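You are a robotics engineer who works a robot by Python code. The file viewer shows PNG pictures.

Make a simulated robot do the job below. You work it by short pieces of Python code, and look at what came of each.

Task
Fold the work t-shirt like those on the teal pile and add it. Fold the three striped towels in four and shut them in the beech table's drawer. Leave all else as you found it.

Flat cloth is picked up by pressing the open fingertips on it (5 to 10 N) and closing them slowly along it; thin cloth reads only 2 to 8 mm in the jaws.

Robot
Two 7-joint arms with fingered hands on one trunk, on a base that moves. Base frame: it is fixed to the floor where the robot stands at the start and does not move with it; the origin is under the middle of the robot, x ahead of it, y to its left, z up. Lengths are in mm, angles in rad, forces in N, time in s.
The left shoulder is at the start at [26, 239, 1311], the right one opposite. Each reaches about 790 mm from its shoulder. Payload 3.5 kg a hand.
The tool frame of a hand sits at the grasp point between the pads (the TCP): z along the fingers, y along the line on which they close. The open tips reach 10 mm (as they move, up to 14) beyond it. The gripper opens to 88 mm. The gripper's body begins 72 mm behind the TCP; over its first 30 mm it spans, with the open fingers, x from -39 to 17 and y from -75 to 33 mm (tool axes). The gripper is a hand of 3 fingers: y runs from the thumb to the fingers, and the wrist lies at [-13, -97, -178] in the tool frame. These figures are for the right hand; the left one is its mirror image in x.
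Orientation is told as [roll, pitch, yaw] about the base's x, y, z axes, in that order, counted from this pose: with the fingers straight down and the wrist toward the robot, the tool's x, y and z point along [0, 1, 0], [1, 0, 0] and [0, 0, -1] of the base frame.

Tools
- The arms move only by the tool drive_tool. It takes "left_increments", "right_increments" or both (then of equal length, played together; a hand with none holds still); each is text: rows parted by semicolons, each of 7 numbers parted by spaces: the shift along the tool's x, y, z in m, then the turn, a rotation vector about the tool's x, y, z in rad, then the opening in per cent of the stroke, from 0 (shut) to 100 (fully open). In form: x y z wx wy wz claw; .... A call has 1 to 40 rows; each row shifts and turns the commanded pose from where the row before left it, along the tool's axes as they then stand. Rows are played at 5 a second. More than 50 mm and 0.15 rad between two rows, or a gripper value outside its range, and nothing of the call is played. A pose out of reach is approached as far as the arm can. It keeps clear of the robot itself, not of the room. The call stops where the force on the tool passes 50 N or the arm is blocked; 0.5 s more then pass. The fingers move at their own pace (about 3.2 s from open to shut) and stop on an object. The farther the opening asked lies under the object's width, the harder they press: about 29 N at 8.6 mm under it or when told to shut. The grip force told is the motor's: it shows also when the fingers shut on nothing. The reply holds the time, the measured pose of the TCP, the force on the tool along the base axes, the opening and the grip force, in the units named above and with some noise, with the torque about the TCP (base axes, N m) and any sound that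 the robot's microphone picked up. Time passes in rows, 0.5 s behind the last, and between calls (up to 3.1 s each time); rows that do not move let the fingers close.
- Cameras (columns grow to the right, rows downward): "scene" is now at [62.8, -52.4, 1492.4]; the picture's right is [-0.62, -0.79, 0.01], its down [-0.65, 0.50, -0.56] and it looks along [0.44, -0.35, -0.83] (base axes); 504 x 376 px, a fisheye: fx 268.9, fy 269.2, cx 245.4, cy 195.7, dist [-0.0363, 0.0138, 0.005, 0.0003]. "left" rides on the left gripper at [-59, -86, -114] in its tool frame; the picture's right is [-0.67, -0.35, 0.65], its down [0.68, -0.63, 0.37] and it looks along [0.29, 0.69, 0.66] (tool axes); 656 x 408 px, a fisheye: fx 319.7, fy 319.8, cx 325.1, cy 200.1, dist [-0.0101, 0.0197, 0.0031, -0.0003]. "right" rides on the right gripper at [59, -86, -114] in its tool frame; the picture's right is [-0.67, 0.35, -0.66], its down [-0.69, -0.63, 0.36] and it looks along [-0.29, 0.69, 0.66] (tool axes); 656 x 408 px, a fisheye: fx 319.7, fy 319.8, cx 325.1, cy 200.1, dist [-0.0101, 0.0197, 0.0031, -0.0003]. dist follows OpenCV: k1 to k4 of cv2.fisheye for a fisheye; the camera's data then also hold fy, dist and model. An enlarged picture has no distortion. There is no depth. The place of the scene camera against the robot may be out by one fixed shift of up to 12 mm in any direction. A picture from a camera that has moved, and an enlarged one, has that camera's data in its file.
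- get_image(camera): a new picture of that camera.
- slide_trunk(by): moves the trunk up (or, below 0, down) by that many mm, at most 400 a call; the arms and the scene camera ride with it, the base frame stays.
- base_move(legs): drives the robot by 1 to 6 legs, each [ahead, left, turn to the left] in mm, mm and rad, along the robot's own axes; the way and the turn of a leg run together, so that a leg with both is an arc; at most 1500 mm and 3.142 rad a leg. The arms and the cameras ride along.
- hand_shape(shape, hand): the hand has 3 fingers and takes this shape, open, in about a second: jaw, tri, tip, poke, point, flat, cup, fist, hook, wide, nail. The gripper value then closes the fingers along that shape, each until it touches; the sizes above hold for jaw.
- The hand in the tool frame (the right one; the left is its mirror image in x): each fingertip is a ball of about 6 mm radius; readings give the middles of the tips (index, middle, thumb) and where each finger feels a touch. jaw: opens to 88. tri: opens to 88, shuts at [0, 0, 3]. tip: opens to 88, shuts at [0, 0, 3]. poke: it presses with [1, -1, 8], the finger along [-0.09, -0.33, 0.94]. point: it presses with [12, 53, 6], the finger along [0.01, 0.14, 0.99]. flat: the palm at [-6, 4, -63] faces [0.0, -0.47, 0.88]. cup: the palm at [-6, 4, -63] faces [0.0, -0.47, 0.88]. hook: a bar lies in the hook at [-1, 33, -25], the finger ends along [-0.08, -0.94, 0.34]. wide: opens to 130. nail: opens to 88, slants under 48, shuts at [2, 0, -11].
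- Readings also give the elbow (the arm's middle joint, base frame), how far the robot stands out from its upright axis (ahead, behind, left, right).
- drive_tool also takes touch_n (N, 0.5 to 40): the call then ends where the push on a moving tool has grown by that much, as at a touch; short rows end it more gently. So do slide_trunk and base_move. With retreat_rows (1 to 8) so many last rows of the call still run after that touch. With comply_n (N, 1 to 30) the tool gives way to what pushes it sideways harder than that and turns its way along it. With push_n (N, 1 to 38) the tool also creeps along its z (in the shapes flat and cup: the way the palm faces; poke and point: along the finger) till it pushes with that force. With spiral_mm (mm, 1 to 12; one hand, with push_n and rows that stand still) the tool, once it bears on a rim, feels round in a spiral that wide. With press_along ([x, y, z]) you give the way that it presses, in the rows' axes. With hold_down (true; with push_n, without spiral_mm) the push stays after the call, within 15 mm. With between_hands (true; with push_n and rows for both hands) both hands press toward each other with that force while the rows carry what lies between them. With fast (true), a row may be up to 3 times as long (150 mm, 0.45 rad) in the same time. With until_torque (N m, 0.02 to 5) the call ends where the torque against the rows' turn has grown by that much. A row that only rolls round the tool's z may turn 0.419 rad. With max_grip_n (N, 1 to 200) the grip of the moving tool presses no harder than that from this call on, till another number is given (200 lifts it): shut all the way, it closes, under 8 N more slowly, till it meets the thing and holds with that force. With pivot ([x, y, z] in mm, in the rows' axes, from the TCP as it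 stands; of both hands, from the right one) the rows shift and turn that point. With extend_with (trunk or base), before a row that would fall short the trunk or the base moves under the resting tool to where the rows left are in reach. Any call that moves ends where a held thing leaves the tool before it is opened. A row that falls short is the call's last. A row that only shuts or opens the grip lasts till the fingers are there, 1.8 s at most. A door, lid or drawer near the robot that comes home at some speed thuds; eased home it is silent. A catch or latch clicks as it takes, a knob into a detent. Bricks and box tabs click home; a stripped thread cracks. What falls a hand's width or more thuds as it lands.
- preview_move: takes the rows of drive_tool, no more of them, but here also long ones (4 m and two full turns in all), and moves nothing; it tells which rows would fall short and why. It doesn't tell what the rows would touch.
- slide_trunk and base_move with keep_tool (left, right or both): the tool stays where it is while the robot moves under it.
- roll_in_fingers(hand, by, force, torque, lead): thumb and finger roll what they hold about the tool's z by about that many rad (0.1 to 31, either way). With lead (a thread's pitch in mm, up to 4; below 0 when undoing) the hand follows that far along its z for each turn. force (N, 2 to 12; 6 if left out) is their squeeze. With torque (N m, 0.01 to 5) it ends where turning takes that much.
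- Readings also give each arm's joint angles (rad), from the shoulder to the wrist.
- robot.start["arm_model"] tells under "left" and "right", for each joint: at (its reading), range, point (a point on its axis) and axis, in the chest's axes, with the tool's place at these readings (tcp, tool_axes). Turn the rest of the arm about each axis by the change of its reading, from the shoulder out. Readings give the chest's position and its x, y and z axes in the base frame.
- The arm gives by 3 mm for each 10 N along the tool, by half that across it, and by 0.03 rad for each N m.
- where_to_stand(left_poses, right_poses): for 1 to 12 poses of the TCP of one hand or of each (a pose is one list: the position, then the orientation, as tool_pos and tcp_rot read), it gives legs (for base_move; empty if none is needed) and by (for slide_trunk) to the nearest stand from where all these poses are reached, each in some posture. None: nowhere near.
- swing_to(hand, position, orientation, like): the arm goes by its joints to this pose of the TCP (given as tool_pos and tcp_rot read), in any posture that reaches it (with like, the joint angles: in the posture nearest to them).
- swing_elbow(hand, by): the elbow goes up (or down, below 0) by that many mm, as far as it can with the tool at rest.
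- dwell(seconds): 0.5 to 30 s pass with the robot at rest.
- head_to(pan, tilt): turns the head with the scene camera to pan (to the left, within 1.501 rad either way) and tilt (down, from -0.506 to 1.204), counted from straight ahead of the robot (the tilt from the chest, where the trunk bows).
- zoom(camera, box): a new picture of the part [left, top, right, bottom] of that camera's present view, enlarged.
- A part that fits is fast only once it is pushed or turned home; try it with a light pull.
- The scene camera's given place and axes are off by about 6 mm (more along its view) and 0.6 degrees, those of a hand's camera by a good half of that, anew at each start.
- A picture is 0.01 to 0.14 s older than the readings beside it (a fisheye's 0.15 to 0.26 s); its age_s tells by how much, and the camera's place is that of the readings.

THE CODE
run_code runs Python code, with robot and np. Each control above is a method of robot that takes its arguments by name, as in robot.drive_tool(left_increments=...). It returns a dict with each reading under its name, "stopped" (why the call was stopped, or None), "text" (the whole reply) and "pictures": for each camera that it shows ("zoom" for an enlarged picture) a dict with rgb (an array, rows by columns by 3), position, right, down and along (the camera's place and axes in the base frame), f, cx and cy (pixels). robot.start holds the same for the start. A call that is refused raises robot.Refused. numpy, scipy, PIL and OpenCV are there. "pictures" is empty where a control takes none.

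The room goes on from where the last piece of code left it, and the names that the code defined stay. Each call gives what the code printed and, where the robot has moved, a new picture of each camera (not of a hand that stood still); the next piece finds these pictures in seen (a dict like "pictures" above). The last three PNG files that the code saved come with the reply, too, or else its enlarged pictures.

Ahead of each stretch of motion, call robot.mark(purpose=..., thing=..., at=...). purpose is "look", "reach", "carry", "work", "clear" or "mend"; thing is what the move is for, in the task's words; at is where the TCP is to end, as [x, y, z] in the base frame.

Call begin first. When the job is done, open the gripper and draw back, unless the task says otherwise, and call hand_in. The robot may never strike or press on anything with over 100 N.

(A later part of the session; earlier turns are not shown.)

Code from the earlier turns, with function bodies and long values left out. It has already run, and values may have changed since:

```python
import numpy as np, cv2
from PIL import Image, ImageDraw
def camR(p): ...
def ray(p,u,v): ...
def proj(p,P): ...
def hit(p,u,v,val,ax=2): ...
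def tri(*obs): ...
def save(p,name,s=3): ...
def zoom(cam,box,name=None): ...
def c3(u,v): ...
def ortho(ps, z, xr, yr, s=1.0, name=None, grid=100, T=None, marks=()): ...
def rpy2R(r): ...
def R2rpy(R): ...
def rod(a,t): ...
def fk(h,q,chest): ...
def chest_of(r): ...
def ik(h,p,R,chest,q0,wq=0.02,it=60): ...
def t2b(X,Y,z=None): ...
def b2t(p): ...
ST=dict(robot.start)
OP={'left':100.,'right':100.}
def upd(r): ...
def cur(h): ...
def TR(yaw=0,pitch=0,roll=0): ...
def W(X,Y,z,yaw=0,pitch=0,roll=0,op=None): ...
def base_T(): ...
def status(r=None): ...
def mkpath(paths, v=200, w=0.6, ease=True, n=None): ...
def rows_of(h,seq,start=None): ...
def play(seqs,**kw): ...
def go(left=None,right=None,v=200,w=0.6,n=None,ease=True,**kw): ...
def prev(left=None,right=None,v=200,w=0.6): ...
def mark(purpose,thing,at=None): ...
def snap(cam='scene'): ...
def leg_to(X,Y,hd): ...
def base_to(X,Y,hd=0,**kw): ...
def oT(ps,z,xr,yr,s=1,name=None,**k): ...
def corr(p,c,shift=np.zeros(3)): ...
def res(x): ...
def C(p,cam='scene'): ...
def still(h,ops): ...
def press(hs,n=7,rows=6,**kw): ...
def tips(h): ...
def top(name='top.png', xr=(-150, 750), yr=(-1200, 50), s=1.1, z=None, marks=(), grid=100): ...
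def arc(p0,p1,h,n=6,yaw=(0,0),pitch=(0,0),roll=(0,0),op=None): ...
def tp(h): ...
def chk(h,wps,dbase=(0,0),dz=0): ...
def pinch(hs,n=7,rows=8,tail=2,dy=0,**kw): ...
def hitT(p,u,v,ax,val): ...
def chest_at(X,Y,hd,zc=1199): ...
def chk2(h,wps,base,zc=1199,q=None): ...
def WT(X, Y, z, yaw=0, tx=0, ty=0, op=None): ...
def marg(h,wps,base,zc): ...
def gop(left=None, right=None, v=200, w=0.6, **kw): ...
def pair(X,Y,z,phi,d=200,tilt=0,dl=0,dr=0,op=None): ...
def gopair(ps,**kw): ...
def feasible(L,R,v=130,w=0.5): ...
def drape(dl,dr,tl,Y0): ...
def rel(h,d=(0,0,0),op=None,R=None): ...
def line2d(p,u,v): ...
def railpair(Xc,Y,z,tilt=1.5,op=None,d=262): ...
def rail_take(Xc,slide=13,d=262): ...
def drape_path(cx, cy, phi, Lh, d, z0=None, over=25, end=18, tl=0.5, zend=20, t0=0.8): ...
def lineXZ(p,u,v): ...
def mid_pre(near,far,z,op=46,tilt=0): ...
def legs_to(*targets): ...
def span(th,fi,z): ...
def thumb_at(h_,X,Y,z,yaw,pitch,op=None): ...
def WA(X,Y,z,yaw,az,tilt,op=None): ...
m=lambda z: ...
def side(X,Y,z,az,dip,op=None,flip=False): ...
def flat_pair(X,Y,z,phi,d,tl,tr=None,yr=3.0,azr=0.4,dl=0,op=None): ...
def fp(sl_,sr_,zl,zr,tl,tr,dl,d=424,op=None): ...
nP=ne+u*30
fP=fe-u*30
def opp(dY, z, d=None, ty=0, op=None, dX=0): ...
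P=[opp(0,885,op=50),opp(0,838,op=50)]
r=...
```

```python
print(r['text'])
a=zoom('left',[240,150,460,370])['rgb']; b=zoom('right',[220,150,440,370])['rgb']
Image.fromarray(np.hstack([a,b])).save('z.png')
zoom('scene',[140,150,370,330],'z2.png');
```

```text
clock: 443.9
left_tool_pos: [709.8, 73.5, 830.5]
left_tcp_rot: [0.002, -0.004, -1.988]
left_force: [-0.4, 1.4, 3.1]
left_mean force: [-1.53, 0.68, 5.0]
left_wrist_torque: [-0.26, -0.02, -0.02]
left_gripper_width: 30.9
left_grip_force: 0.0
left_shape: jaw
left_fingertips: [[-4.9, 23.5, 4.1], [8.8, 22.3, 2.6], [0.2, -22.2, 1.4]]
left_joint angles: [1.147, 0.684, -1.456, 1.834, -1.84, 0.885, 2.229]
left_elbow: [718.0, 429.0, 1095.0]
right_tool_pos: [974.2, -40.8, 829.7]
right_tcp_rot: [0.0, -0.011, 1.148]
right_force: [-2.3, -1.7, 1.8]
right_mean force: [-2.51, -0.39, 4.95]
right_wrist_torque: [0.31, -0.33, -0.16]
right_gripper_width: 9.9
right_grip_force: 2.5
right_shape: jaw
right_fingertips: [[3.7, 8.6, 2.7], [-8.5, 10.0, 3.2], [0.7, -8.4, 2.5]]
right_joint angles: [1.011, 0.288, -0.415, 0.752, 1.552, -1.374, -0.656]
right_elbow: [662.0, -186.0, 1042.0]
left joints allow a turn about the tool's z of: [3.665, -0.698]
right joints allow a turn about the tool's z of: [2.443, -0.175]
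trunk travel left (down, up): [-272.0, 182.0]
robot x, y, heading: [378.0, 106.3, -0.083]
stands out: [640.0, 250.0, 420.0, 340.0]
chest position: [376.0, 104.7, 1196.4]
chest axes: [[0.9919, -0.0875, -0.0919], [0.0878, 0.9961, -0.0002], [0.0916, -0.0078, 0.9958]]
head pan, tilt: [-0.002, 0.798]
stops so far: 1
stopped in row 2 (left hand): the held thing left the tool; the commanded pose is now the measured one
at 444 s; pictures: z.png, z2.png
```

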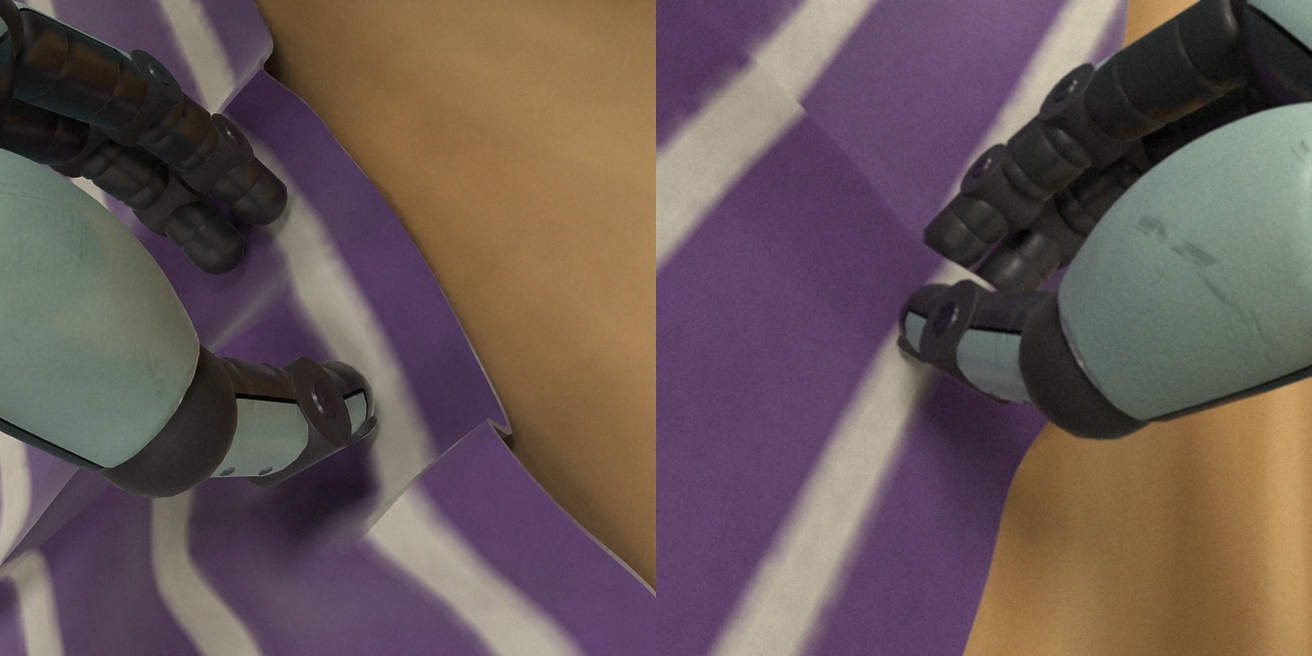

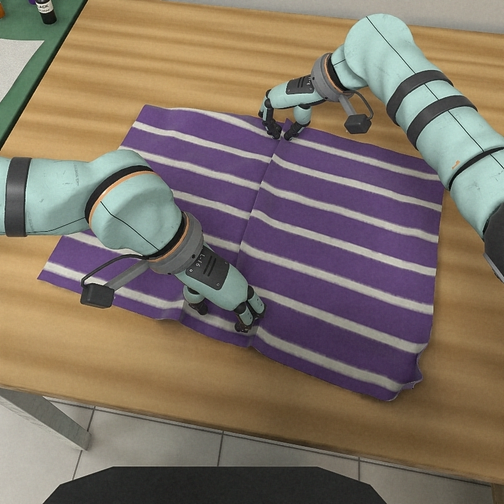

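```python
OP['left']=35.; OP['right']=0.
r=press(['left','right'],6,4); status(r)
rows=lambda os_:'; '.join('0 0 0 0 0 0 %.1f'%o for o in os_)
r=upd(robot.drive_tool(left_increments=rows([28,21,14,7,0,0,0]),right_increments=rows([0]*7))); OP['left']=0.; status(r)
a=zoom('left',[240,150,460,370])['rgb']; b=zoom('right',[220,150,440,370])['rgb']
Image.fromarray(np.hstack([a,b])).save('z.png')
```

```text
> left joints allow a turn about the tool's z of: [3.665, -0.698]
  > right joints allow a turn about the tool's z of: [2.443, -0.175]
  > stops so far: 1
L T [ 105.  -378.6  830.5] rpy [ 0.    0.   -1.73] F [0.3, -0.2, 5.8] w 29.7 g 0.2 q [ 1.15  0.68 -1.46  1.83 -1.84  0.88  2.23] el [  25.  -32. 1094.]
R T [ 391.1 -421.4  829.2] rpy [ 0.   -0.01  1.41] F [-1.1, -0.7, 7.8] w 4.3 g 18.2 q [ 1.02  0.28 -0.41  0.73  1.55 -1.36 -0.68] el [ 126. -639. 1044.]
t 446.1 base [-223.424 -430.297    0.173] chest [-227. -432. 1197.] bow 0.09 trunk [-272.0, 182.0] out [640.0, 250.0, 420.0, 340.0]
  > left joints allow a turn about the tool's z of: [3.665, -0.698]
  > right joints allow a turn about the tool's z of: [2.443, -0.175]
  > stops so far: 1
L T [ 105.9 -378.7  830. ] rpy [ 0.   -0.   -1.73] F [1.8, -0.5, 6.9] w 9.9 g 17.4 q [ 1.14  0.68 -1.46  1.83 -1.84  0.88  2.23] el [  24.  -32. 1094.]
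R T [ 391.5 -421.4  829.2] rpy [-0.   -0.01  1.4 ] F [-1.3, -0.9, 7.8] w 4.2 g 17.9 q [ 1.02  0.28 -0.41  0.73  1.55 -1.37 -0.67] el [ 126. -639. 1043.]
t 448.2 base [-223.328 -430.272    0.173] chest [-226. -432. 1196.] bow 0.09 trunk [-272.0, 182.0] out [640.0, 250.0, 420.0, 340.0]
at 448 s; pictures: scene, right, left, z.png
```

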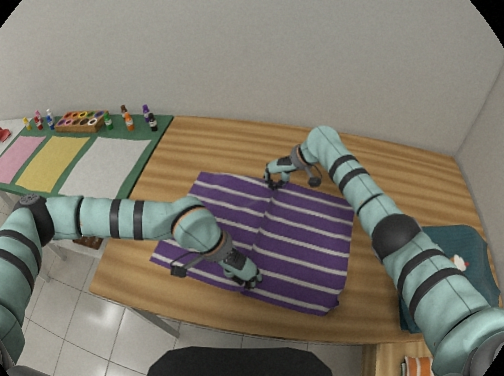

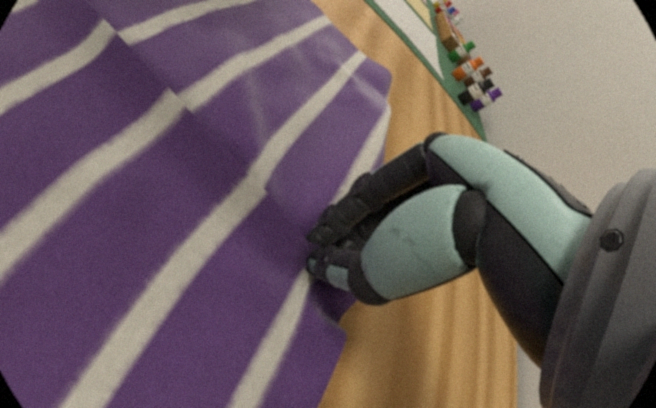

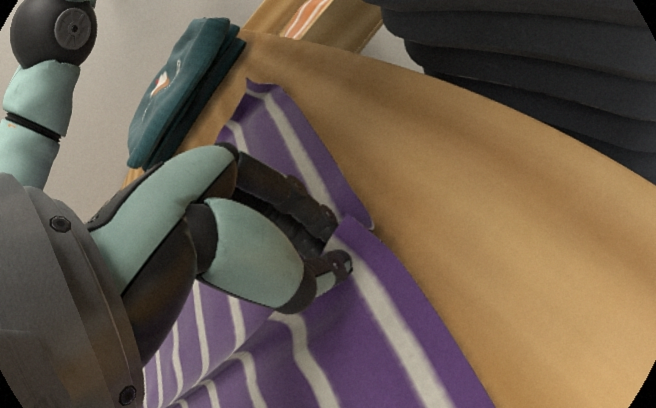

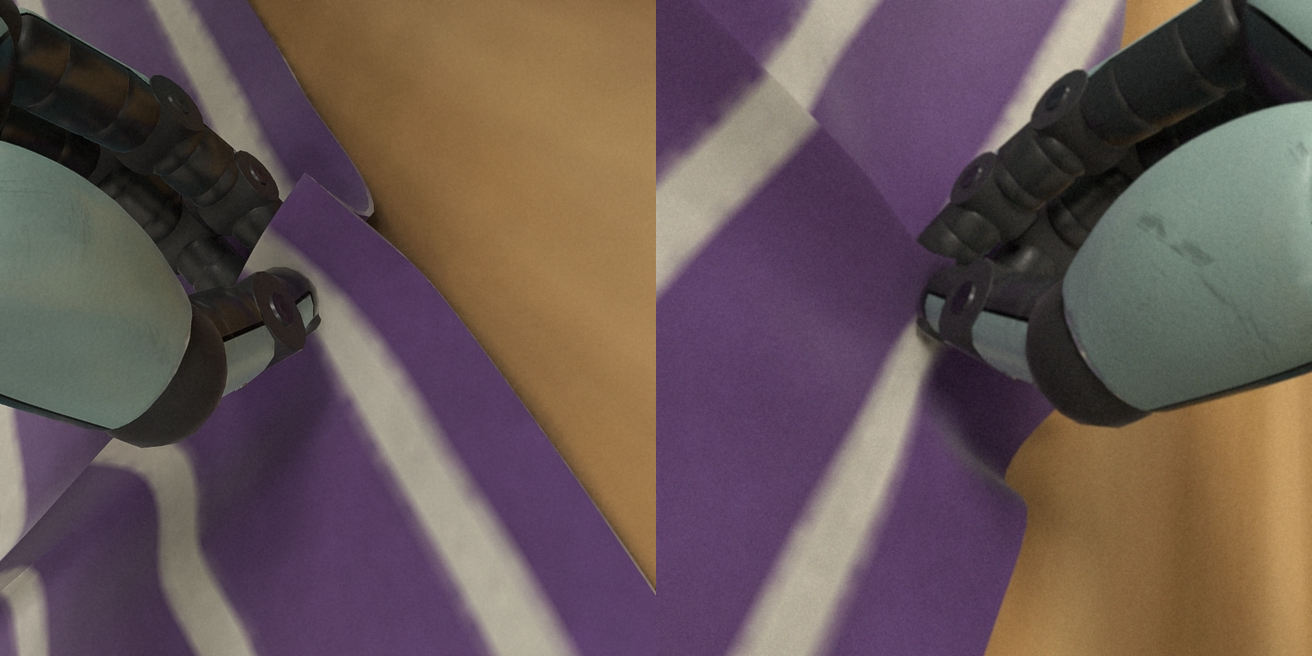

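```python
nP=tp('left')[:2]; fP=tp('right')[:2]; d0=np.linalg.norm(fP-nP); print(d0)
P=[opp(0,880,d0),opp(15,980,d0,dX=-8),opp(75,1092,d0,dX=-25)]
mark('work','purple striped towel',P[-1][0][0])
r=gopair(P,v=130); status(r)
zoom('scene',[110,40,370,300],'z2.png');
```

```text
288.69035314675824
  > left joints allow a turn about the tool's z of: [4.189, -0.524]
  > right joints allow a turn about the tool's z of: [2.443, -0.349]
  > stops so far: 1
L T [  92.9 -298.3 1089.3] rpy [ 0.    0.   -1.73] F [-0.3, 0.4, -0.9] w 9.2 g 18.1 q [ 1.47  1.15 -1.08  2.15 -1.4   1.3   2.14] el [ -21.   45. 1244.]
R T [ 378.3 -345.  1087.3] rpy [0.   0.   1.41] F [-2.0, -0.5, -3.0] w 4.1 g 17.7 q [ 1.4   0.35 -0.46  0.98  1.79 -1.8   0.  ] el [ 167. -614. 1158.]
t 451.8 base [-223.328 -430.272    0.173] chest [-224. -432. 1196.] bow 0.09 trunk [-272.0, 182.0] out [640.0, 250.0, 500.0, 320.0]
at 452 s; pictures: scene, right, left, z2.png
```

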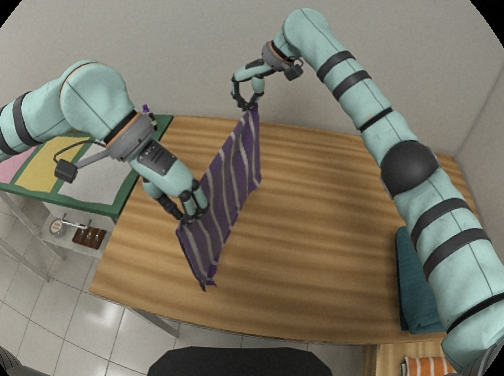

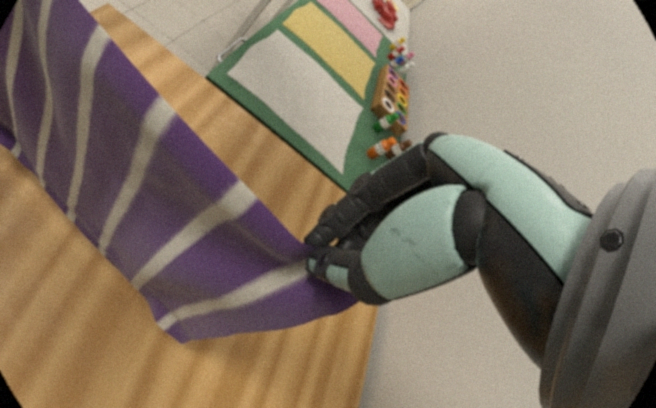

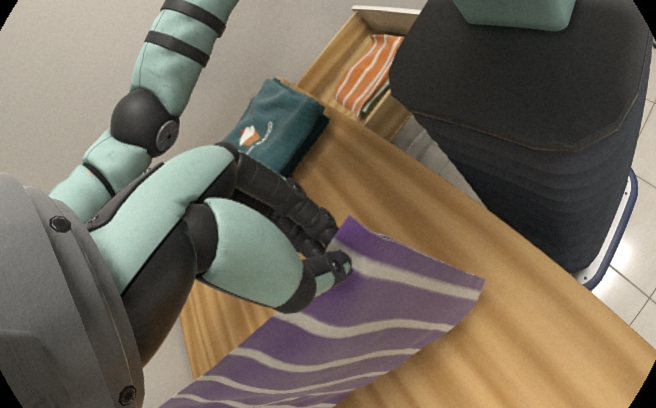

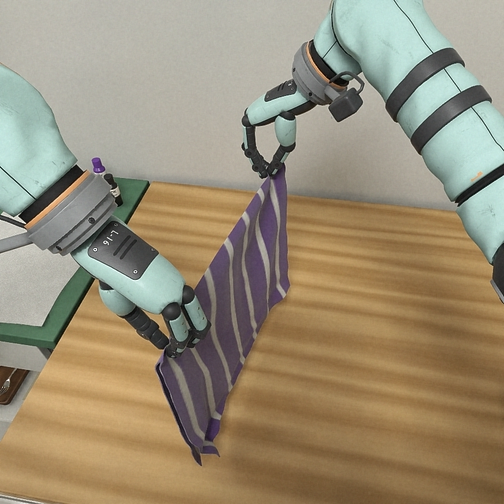

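```python
P=[opp(72,1064,d0,-0.08,dX=-25),opp(52,1036,d0,-0.14,dX=-25),opp(-50,935,d0,-0.28,dX=-25),opp(-150,860,d0,-0.36,dX=-25),opp(-176,842,d0,-0.38,dX=-25)]
q=chk2('right',[p[1] for p in P],tuple(base_T()),1197,np.array(ST['right_joint angles']))
mark('work','purple striped towel',P[-1][1][0])
r=gopair(P,v=140); status(r)
zoom('scene',[170,130,400,330],'z2.png');
```

```text
r [ 378. -349. 1064.] q [ 1.31  0.43 -0.55  1.09  1.83 -1.61 -0.07] err 0.0 0.0 el [ 171. -641. 1138.] wr [ 373. -460. 1234.]
  r [ 375. -368. 1036.] q [ 1.19  0.49 -0.54  1.19  1.83 -1.52 -0.14] err 0.0 0.0 el [ 162. -670. 1110.] wr [ 368. -489. 1199.]
  r [ 358. -469.  935.] q [ 0.78  0.59 -0.34  1.36  1.86 -1.43 -0.47] err 0.0 0.0 el [ 100. -746. 1024.] wr [ 347. -611. 1079.]
  r [ 342. -568.  860.] q [ 0.54  0.56 -0.07  1.25  1.97 -1.58 -0.78] err 0.0 0.0 el [  46. -768.  980.] wr [ 329. -721.  992.]
  r [ 338. -593.  842.] q [ 0.51  0.53  0.02  1.19  1.99 -1.65 -0.86] err 0.0 0.0 el [  38. -767.  973.] wr [ 325. -749.  971.]
  > left joints allow a turn about the tool's z of: [0.698, -0.175]
  > right joints allow a turn about the tool's z of: [2.094, -3.142]
  > stops so far: 1
L T [  52.1 -545.4  842. ] rpy [-0.    0.38 -1.74] F [0.5, -1.2, -1.4] w 5.7 g 18.0 q [ 1.48  0.   -1.6   1.55 -2.16  1.22  2.78] el [  78. -247. 1127.]
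R T [ 337.4 -595.7  843.1] rpy [ 0.   -0.38  1.41] F [-2.1, 0.5, -1.6] w 3.9 g 18.3 q [ 0.53  0.57 -0.04  1.19  2.02 -1.61 -0.86] el [  36. -778.  979.]
t 455.8 base [-223.328 -430.272    0.173] chest [-224. -435. 1197.] bow 0.09 trunk [-272.0, 182.0] out [550.0, 250.0, 310.0, 460.0]
at 456 s; pictures: scene, right, left, z2.png
```

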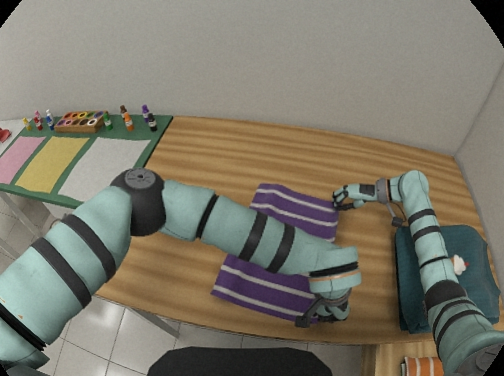

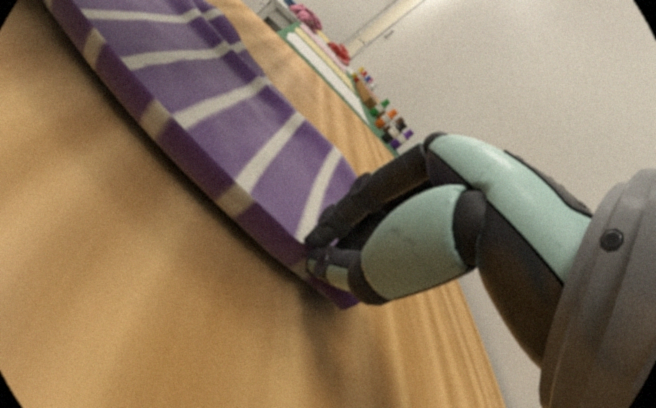

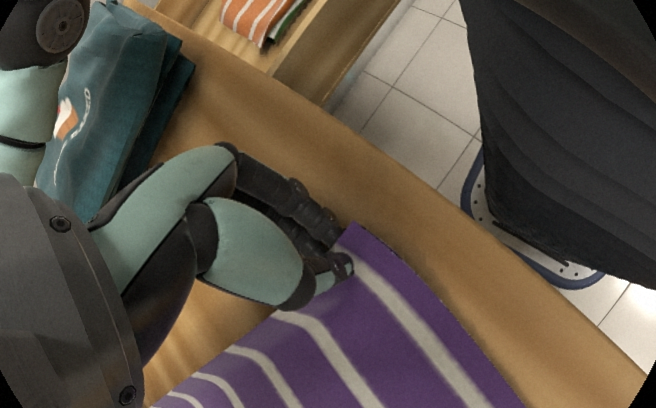

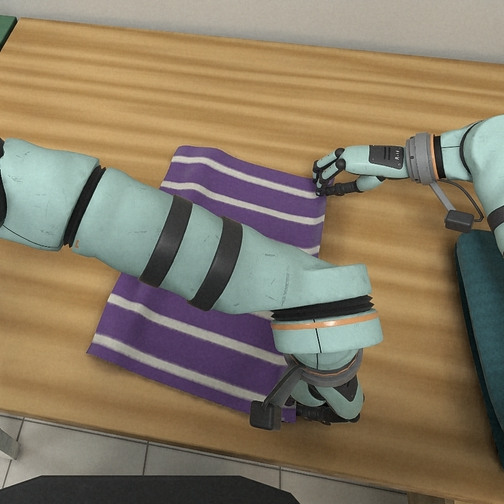

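```python
mark('clear','purple striped towel',t2b(170,-240,960))
r=gop([rel('left',(-1,-6,0),32)],[rel('right',(-1,-6,0),32)],n=6)
def dual(Lw,Rw,v=150,w=0.6):
    ok=feasible(Lw,Rw,v,w); print(ok); return ok[0]
L=[rel('left',(0,-12,32),38),WA(80,-490,930,-1.45,1.4,0.15,44),WA(130,-330,950,-0.9,-0.5,0.25,46),WA(190,-250,940,-0.45,-0.3,0.25,48)]
R=[rel('right',(0,-8,34),38),WA(310,-615,925,1.2,1.2,0.3,44),WA(260,-650,955,0.8,0.7,0.25,46),WA(200,-660,960,0.4,0.3,0.2,48)]
if dual(L,R):
    r=gop(L,R,v=150,w=0.6); status(r)
    ps=top('top.png',(-30,470),(-700,-250),1.8,grid=50)
```

```text
(False, 15, 'left hand would fall short: row 13, 14, 15 (row 13: joint 5, 7 at its end (1 is at the shoulder); short by 16.0 mm and 0.087 rad; another posture of the arm reaches the last pose; with extend_with the robot looks for a place from which the rows are in reach)')
at 458 s; pictures: scene, right, left
```

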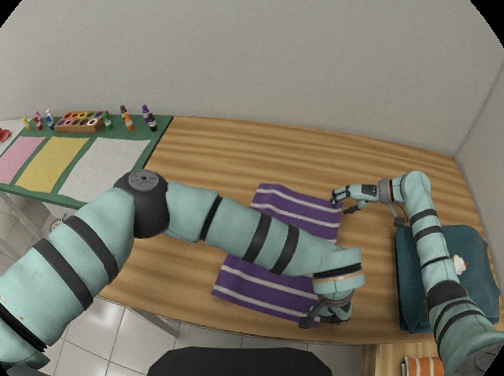

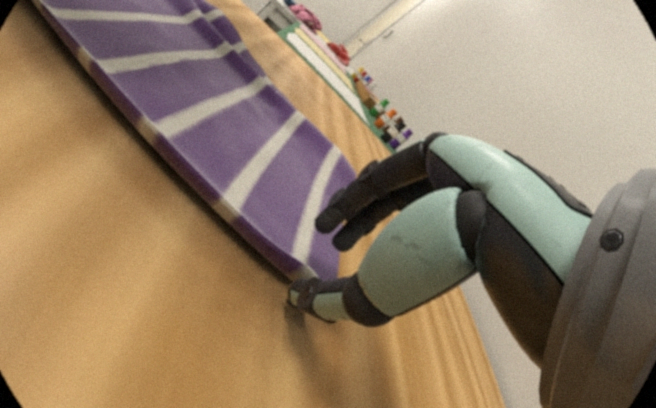

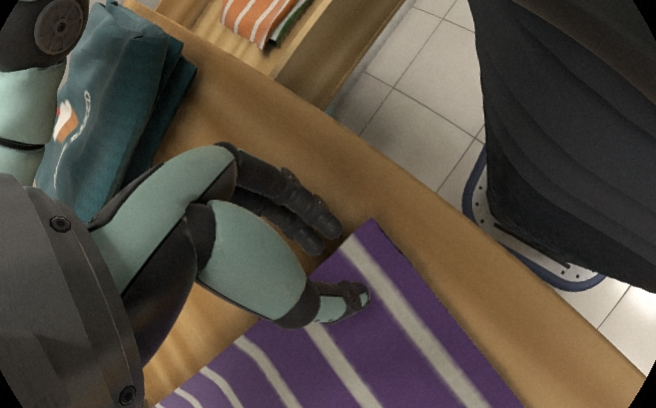

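```python
res=[]
for t1 in(0.3,0.55):
  for t2 in(0.5,0.75,0.95):
    for y2 in(-1.4,-1.0):
      L=[rel('left',(0,-10,34),38),WA(75,-480,925,-1.55,-1.5,t1*0.4,44),WA(125,-330,935,y2,y2,t2,46),WA(185,-260,935,-0.45,-0.4,t1,48)]
      ok,N,t=feasible(L,R,150,0.6); print(t1,t2,y2,ok,N,t[:90] if not ok else '')
```

```text
0.3 0.5 -1.4 False 21 left hand would fall short: row 20, 21 (row 20: joint 5, 7 at its end (1 is at the shoulde
0.3 0.5 -1.0 False 18 left hand would fall short: row 17, 18 (row 17: joint 5, 7 at its end (1 is at the shoulde
0.3 0.75 -1.4 False 21 left hand would fall short: row 20, 21 (row 20: joint 5, 7 at its end (1 is at the shoulde
0.3 0.75 -1.0 False 20 left hand would fall short: row 19, 20 (row 19: joint 5, 7 at its end (1 is at the shoulde
0.3 0.95 -1.4 False 24 left hand would fall short: row 23, 24 (row 23: joint 5, 7 at its end (1 is at the shoulde
0.3 0.95 -1.0 True 22 
0.55 0.5 -1.4 False 21 left hand would fall short: row 21 (row 21: joint 5, 7 at its end (1 is at the shoulder); 
0.55 0.5 -1.0 False 18 left hand would fall short: row 17, 18 (row 17: joint 5 at its end (1 is at the shoulder);
0.55 0.75 -1.4 False 21 left hand would fall short: row 21 (row 21: joint 5 at its end (1 is at the shoulder); sho
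0.55 0.75 -1.0 False 19 left hand would fall short: row 19 (row 19: joint 5 at its end (1 is at the shoulder); sho
0.55 0.95 -1.4 True 23 
0.55 0.95 -1.0 True 21
at 458 s; pictures: scene
```

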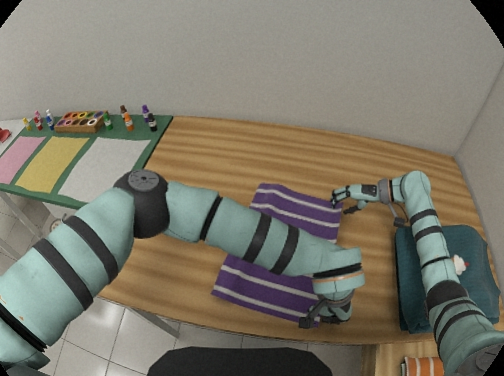

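```python
L=[rel('left',(0,-10,34),38),WA(75,-480,925,-1.5,-1.45,0.2,44),WA(125,-330,940,-1.0,-1.0,0.95,46),WA(185,-255,935,-0.45,-0.4,0.35,48)]
pp=pair(210,-462,838,-0.165,190)
if dual(L+[pp[0]],R+[pp[1]]):
    r=gop(L,R,v=160,w=0.7); status(r)
    ps=top('top.png',(-30,470),(-700,-250),1.8,grid=50)
```

```text
(False, 27, 'left hand would fall short: row 21, 22, 23, 24, 25, 26, 27 (row 21: joint 5, 7 at its end (1 is at the shoulder); short by 4.0 mm and 0.105 rad; another posture of the arm reaches the last pose; with extend_with the robot looks for a place from which the rows are in reach)')
at 458 s; pictures: scene
```

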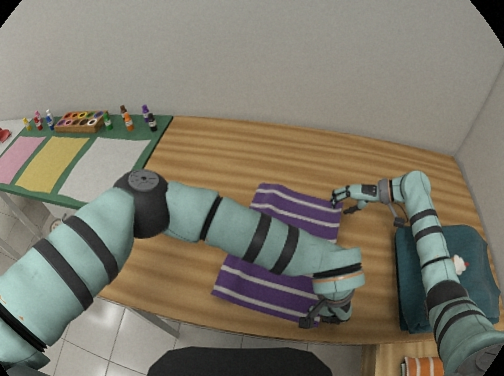

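```python
good=[]
for pos in((110,-370,925),(100,-250,920)):
  for t2 in(0.8,1.0,1.15):
    for y2,a2 in((-1.3,-1.3),(-0.9,-0.9),(-0.9,-0.4),(-0.6,-0.6)):
      L=[rel('left',(0,-10,34),38),WA(70,-490,915,-1.55,-1.45,0.2,44),WA(*pos,y2,a2,t2,46),WA(175,-235,925,-0.4,-0.3,0.55,48)]
      ok,N,t=feasible(L+[pp[0]],R+[pp[1]],160,0.7); print(pos,t2,y2,a2,ok,N)
```

```text
(110, -370, 925) 0.8 -1.3 -1.3 False 24
(110, -370, 925) 0.8 -0.9 -0.9 False 24
(110, -370, 925) 0.8 -0.9 -0.4 False 24
(110, -370, 925) 0.8 -0.6 -0.6 False 25
(110, -370, 925) 1.0 -1.3 -1.3 True 25
(110, -370, 925) 1.0 -0.9 -0.9 True 25
(110, -370, 925) 1.0 -0.9 -0.4 False 25
(110, -370, 925) 1.0 -0.6 -0.6 False 26
(110, -370, 925) 1.15 -1.3 -1.3 True 27
(110, -370, 925) 1.15 -0.9 -0.9 True 26
(110, -370, 925) 1.15 -0.9 -0.4 False 26
(110, -370, 925) 1.15 -0.6 -0.6 False 27
(100, -250, 920) 0.8 -1.3 -1.3 True 27
(100, -250, 920) 0.8 -0.9 -0.9 True 24
(100, -250, 920) 0.8 -0.9 -0.4 False 24
(100, -250, 920) 0.8 -0.6 -0.6 False 23
(100, -250, 920) 1.0 -1.3 -1.3 True 27
(100, -250, 920) 1.0 -0.9 -0.9 True 25
(100, -250, 920) 1.0 -0.9 -0.4 False 24
(100, -250, 920) 1.0 -0.6 -0.6 True 24
(100, -250, 920) 1.15 -1.3 -1.3 True 28
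(100, -250, 920) 1.15 -0.9 -0.9 True 26
(100, -250, 920) 1.15 -0.9 -0.4 False 26
(100, -250, 920) 1.15 -0.6 -0.6 True 26
at 458 s; pictures: scene
```

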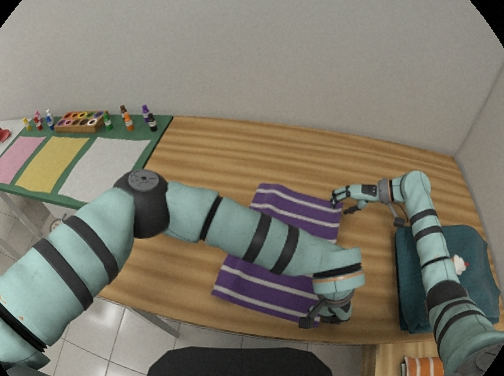

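```python
L=[rel('left',(0,-10,34),38),WA(70,-490,915,-1.55,-1.45,0.2,44),WA(100,-250,925,-1.0,-1.0,0.97,46),WA(175,-235,925,-0.4,-0.3,0.55,48)]
if dual(L+[pp[0]],R+[pp[1]],160,0.7):
    r=gop(L,R,v=160,w=0.7); status(r)
    ps=top('top.png',(-30,470),(-700,-250),1.8,grid=50)
```

```text
(True, 25, 'every row is in reach')
  > left joints allow a turn about the tool's z of: [4.014, -1.92]
  > right joints allow a turn about the tool's z of: [0.175, -5.061]
  > stops so far: 1
L T [ 174.9 -235.2  926.9] rpy [ 0.06 -0.55 -0.42] F [-0.4, 2.5, -1.4] w 41.3 g 0.0 q [ 0.76  1.19 -1.24  2.33 -0.04 -0.92  1.7 ] el [-115.   83. 1109.]
R T [ 200.  -659.2  959.2] rpy [-0.02 -0.2   0.4 ] F [-0.2, -1.8, -1.2] w 41.2 g 0.0 q [-0.04  0.78  0.13  2.46  1.16 -1.58  0.78] el [-116. -876.  980.]
t 462.8 base [-223.328 -430.272    0.173] chest [-226. -433. 1196.] bow 0.09 trunk [-272.0, 182.0] out [470.0, 250.0, 550.0, 530.0]
at 463 s; pictures: scene, right, left, top.png
```

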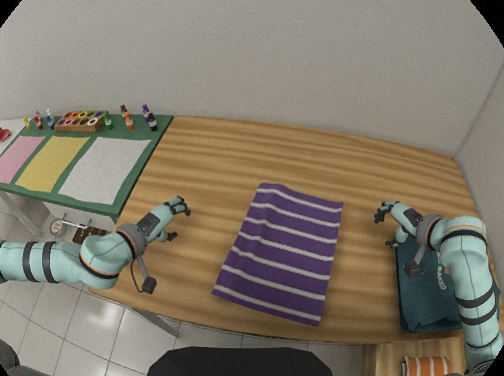

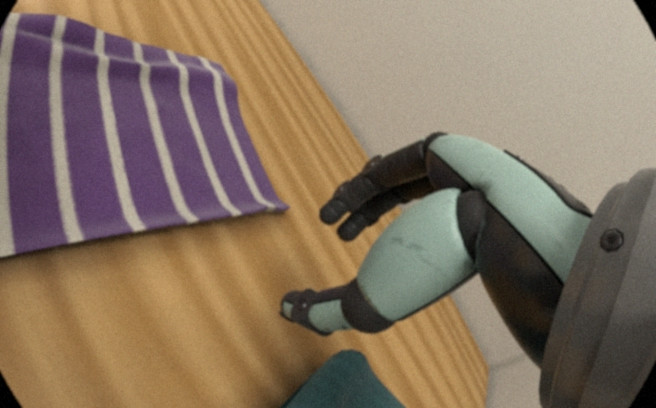

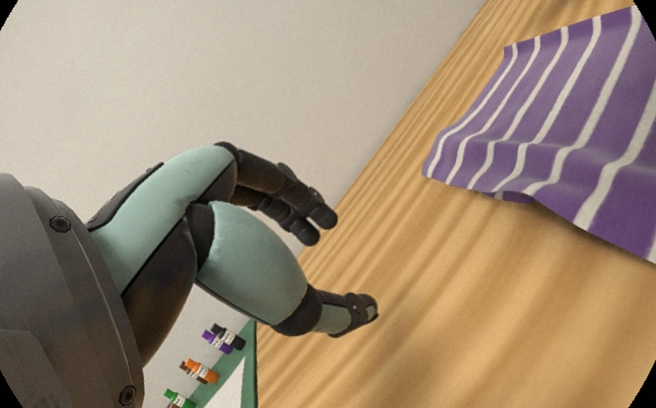

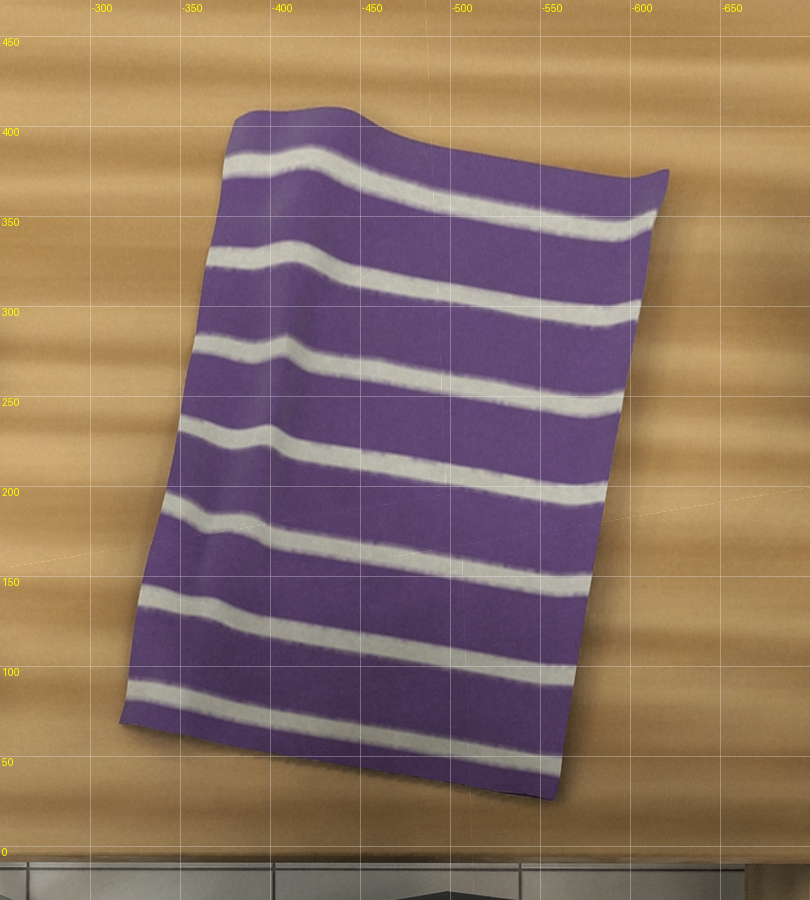

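```python
a=zoom('left',[410,100,656,280])['rgb']; Image.fromarray(a).resize((1100,1100*a.shape[0]//a.shape[1]),Image.LANCZOS).save('z.png')
b=zoom('scene',[200,260,340,335])['rgb']; Image.fromarray(b).resize((1000,1000*b.shape[0]//b.shape[1]),Image.LANCZOS).save('z2.png')
c=zoom('right',[90,0,310,220])['rgb']; Image.fromarray(c).save('z3.png')
```

```text
at 463 s; pictures: z.png, z2.png, z3.png
```

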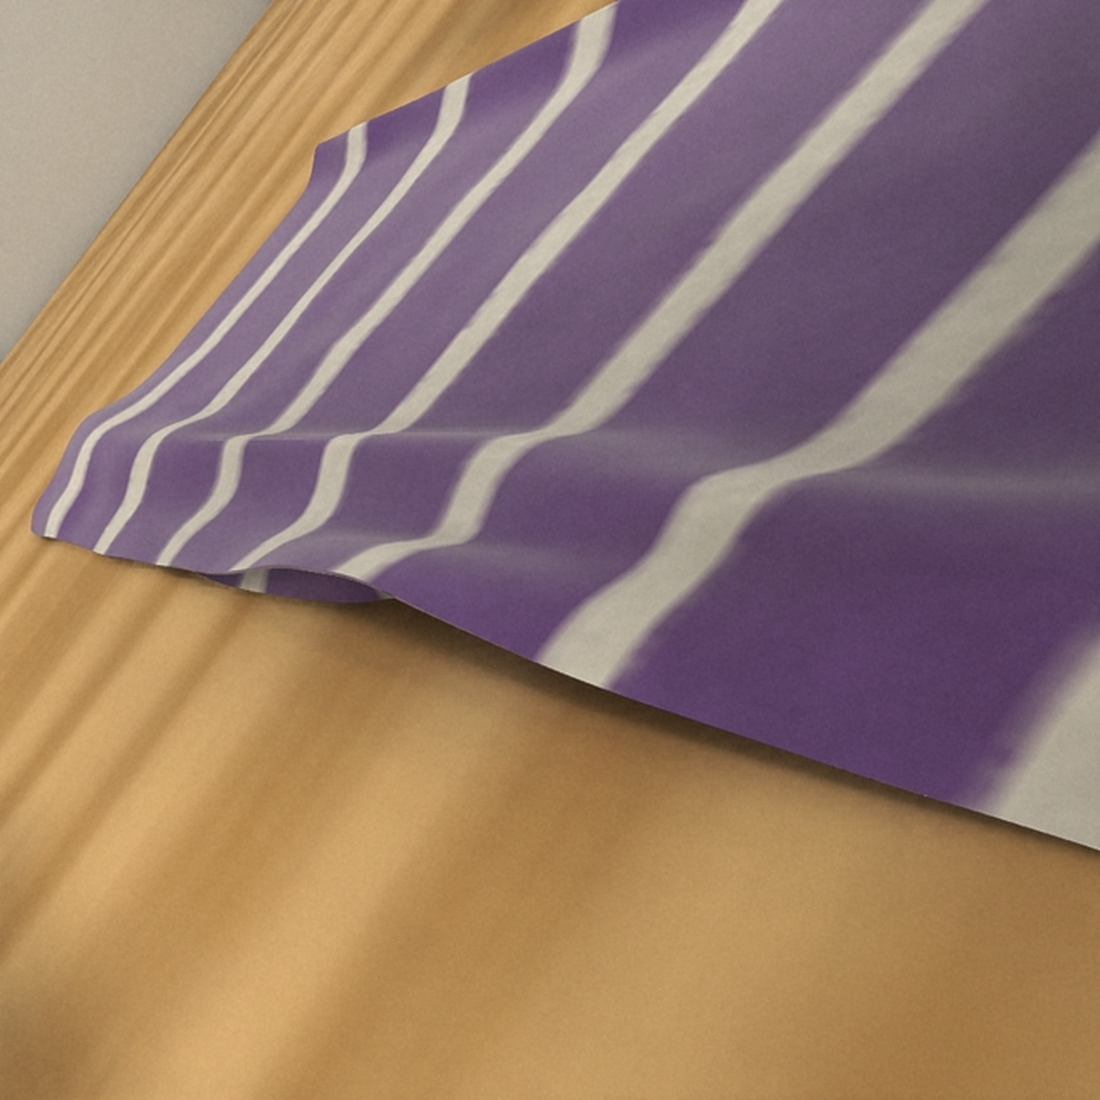

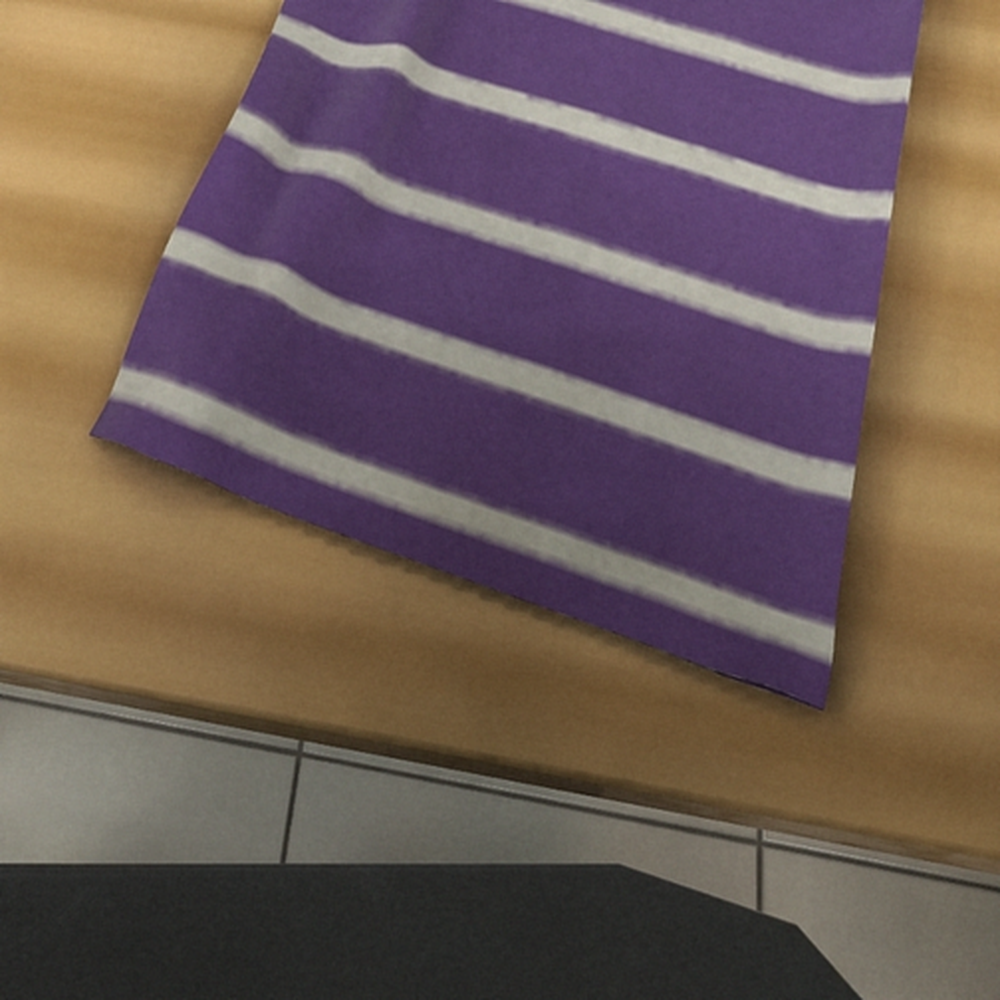

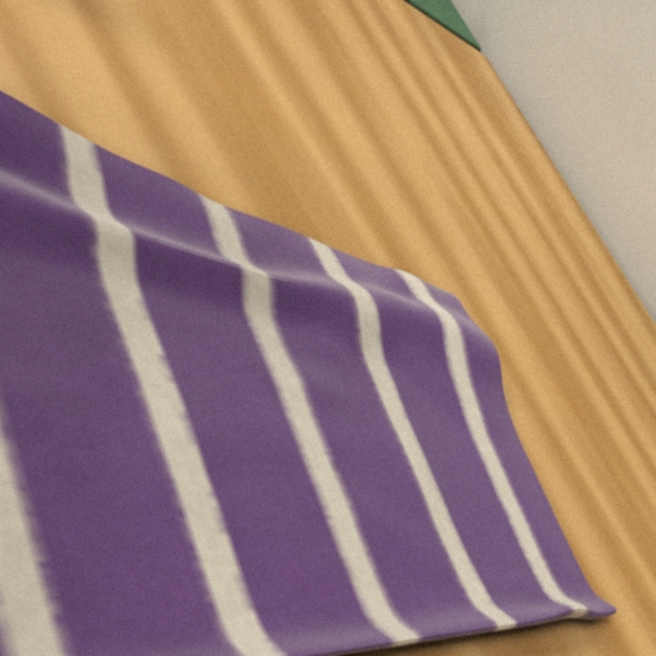

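```python
M=np.array([214.5,-467.]); PH=-0.161; d2=189
P=[pair(M[0],M[1],880,PH,d2+6,0.03,op=50),pair(M[0],M[1],842,PH,d2,0,op=50)]
mark('reach','purple striped towel',P[-1][0][0])
r=gopair(P,v=160)
r=press(['left','right'],7,9); status(r)
a=zoom('left',[240,150,460,370])['rgb']; b=zoom('right',[220,150,440,370])['rgb']
Image.fromarray(np.hstack([a,b])).save('z.png')
```

```text
> left joints allow a turn about the tool's z of: [0.873, -1.396]
  > right joints allow a turn about the tool's z of: [0.873, -5.585]
  > stops so far: 1
L T [ 229.7 -373.6  831. ] rpy [ 0.01 -0.   -0.16] F [0.5, 0.2, 6.8] w 43.8 g 0.1 q [ 1.06  0.47 -1.31  1.73  0.84 -1.46  1.67] el [  29.  -82. 1052.]
R T [ 199.7 -561.4  830.9] rpy [-0.   -0.01 -0.16] F [-0.4, -2.3, 8.6] w 43.5 g 0.1 q [ 0.15  0.41 -0.46  2.17  0.52 -1.98  1.55] el [ -83. -759.  914.]
t 467.3 base [-223.328 -430.272    0.173] chest [-227. -433. 1197.] bow 0.09 trunk [-272.0, 182.0] out [520.0, 250.0, 360.0, 420.0]
at 467 s; pictures: scene, right, left, z.png
```

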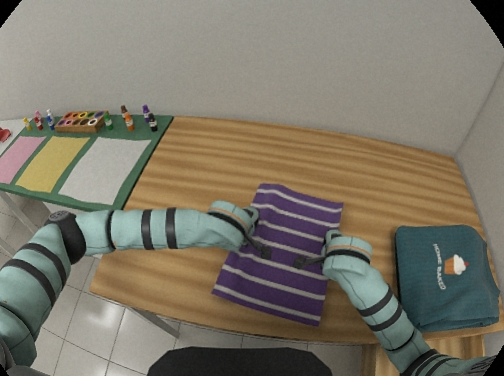

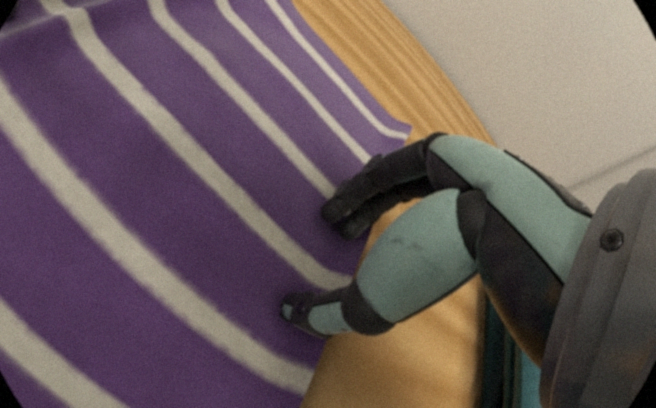

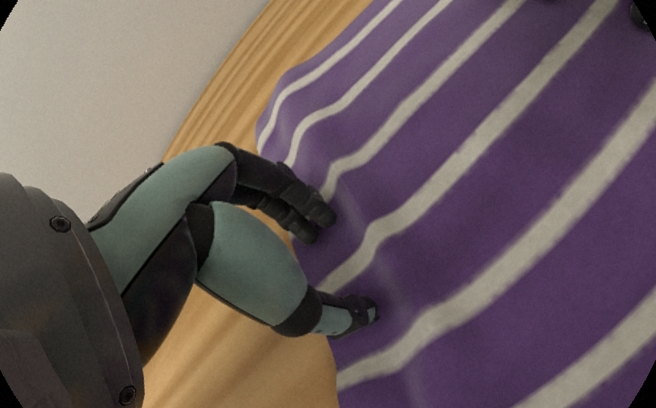

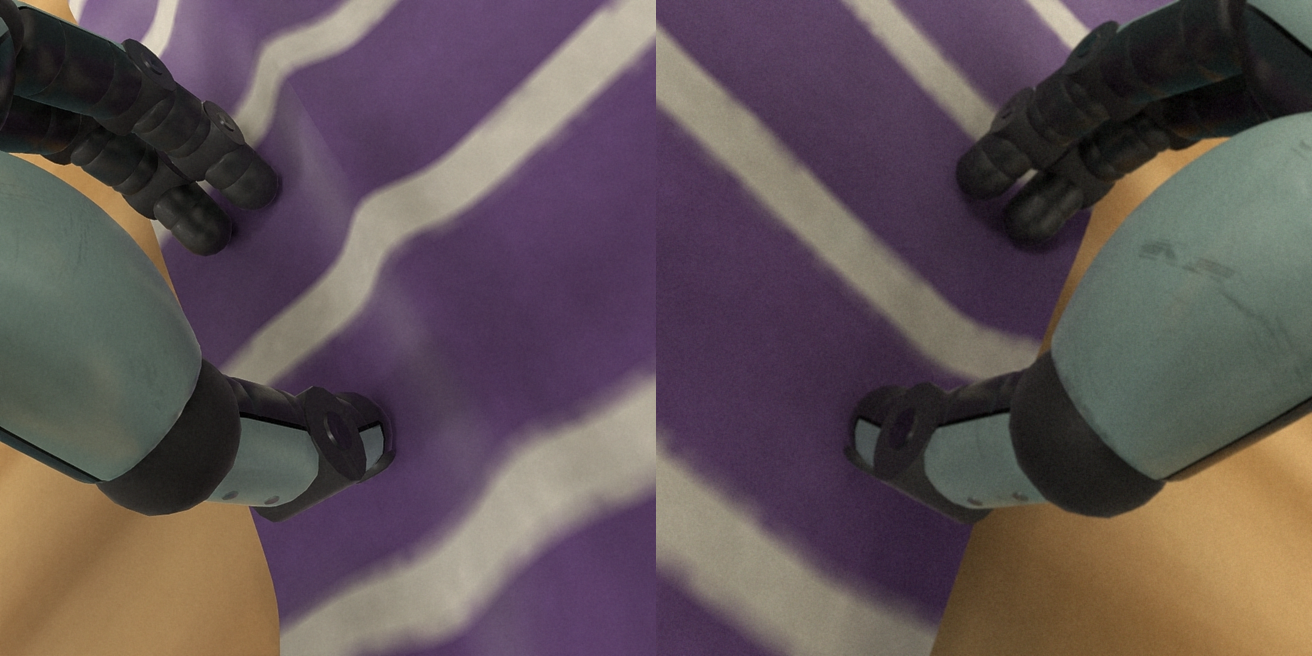

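```python
mark('work','purple striped towel',t2b(229,-374,831))
r=pinch(['left','right'],7,10,2,max_grip_n=18); status(r)
if r['stopped']:
    w=ST['left_gripper_width']/.88; 
    r=upd(robot.drive_tool(left_increments=rows(list(np.linspace(w,0,7)[1:])+[0,0]),right_increments=rows([0]*8))); status(r)
a=zoom('left',[240,150,460,370])['rgb']; b=zoom('right',[220,150,440,370])['rgb']
Image.fromarray(np.hstack([a,b])).save('z.png')
```

```text
> left joints allow a turn about the tool's z of: [0.873, -1.396]
  > right joints allow a turn about the tool's z of: [0.873, -5.585]
  > stops so far: 1
L T [ 229.1 -374.   830.2] rpy [ 0.    0.   -0.17] F [-1.1, 0.2, 5.0] w 9.9 g 18.1 q [ 1.06  0.47 -1.31  1.73  0.84 -1.45  1.66] el [  28.  -83. 1051.]
R T [ 199.5 -561.   830. ] rpy [-0.   -0.01 -0.16] F [0.3, -0.6, 7.7] w 7.6 g 18.4 q [ 0.15  0.4  -0.46  2.17  0.52 -1.98  1.55] el [ -83. -758.  914.]
t 473.2 base [-223.328 -430.272    0.173] chest [-227. -433. 1197.] bow 0.09 trunk [-272.0, 182.0] out [500.0, 250.0, 360.0, 420.0]
at 473 s; pictures: scene, right, left, z.png
```

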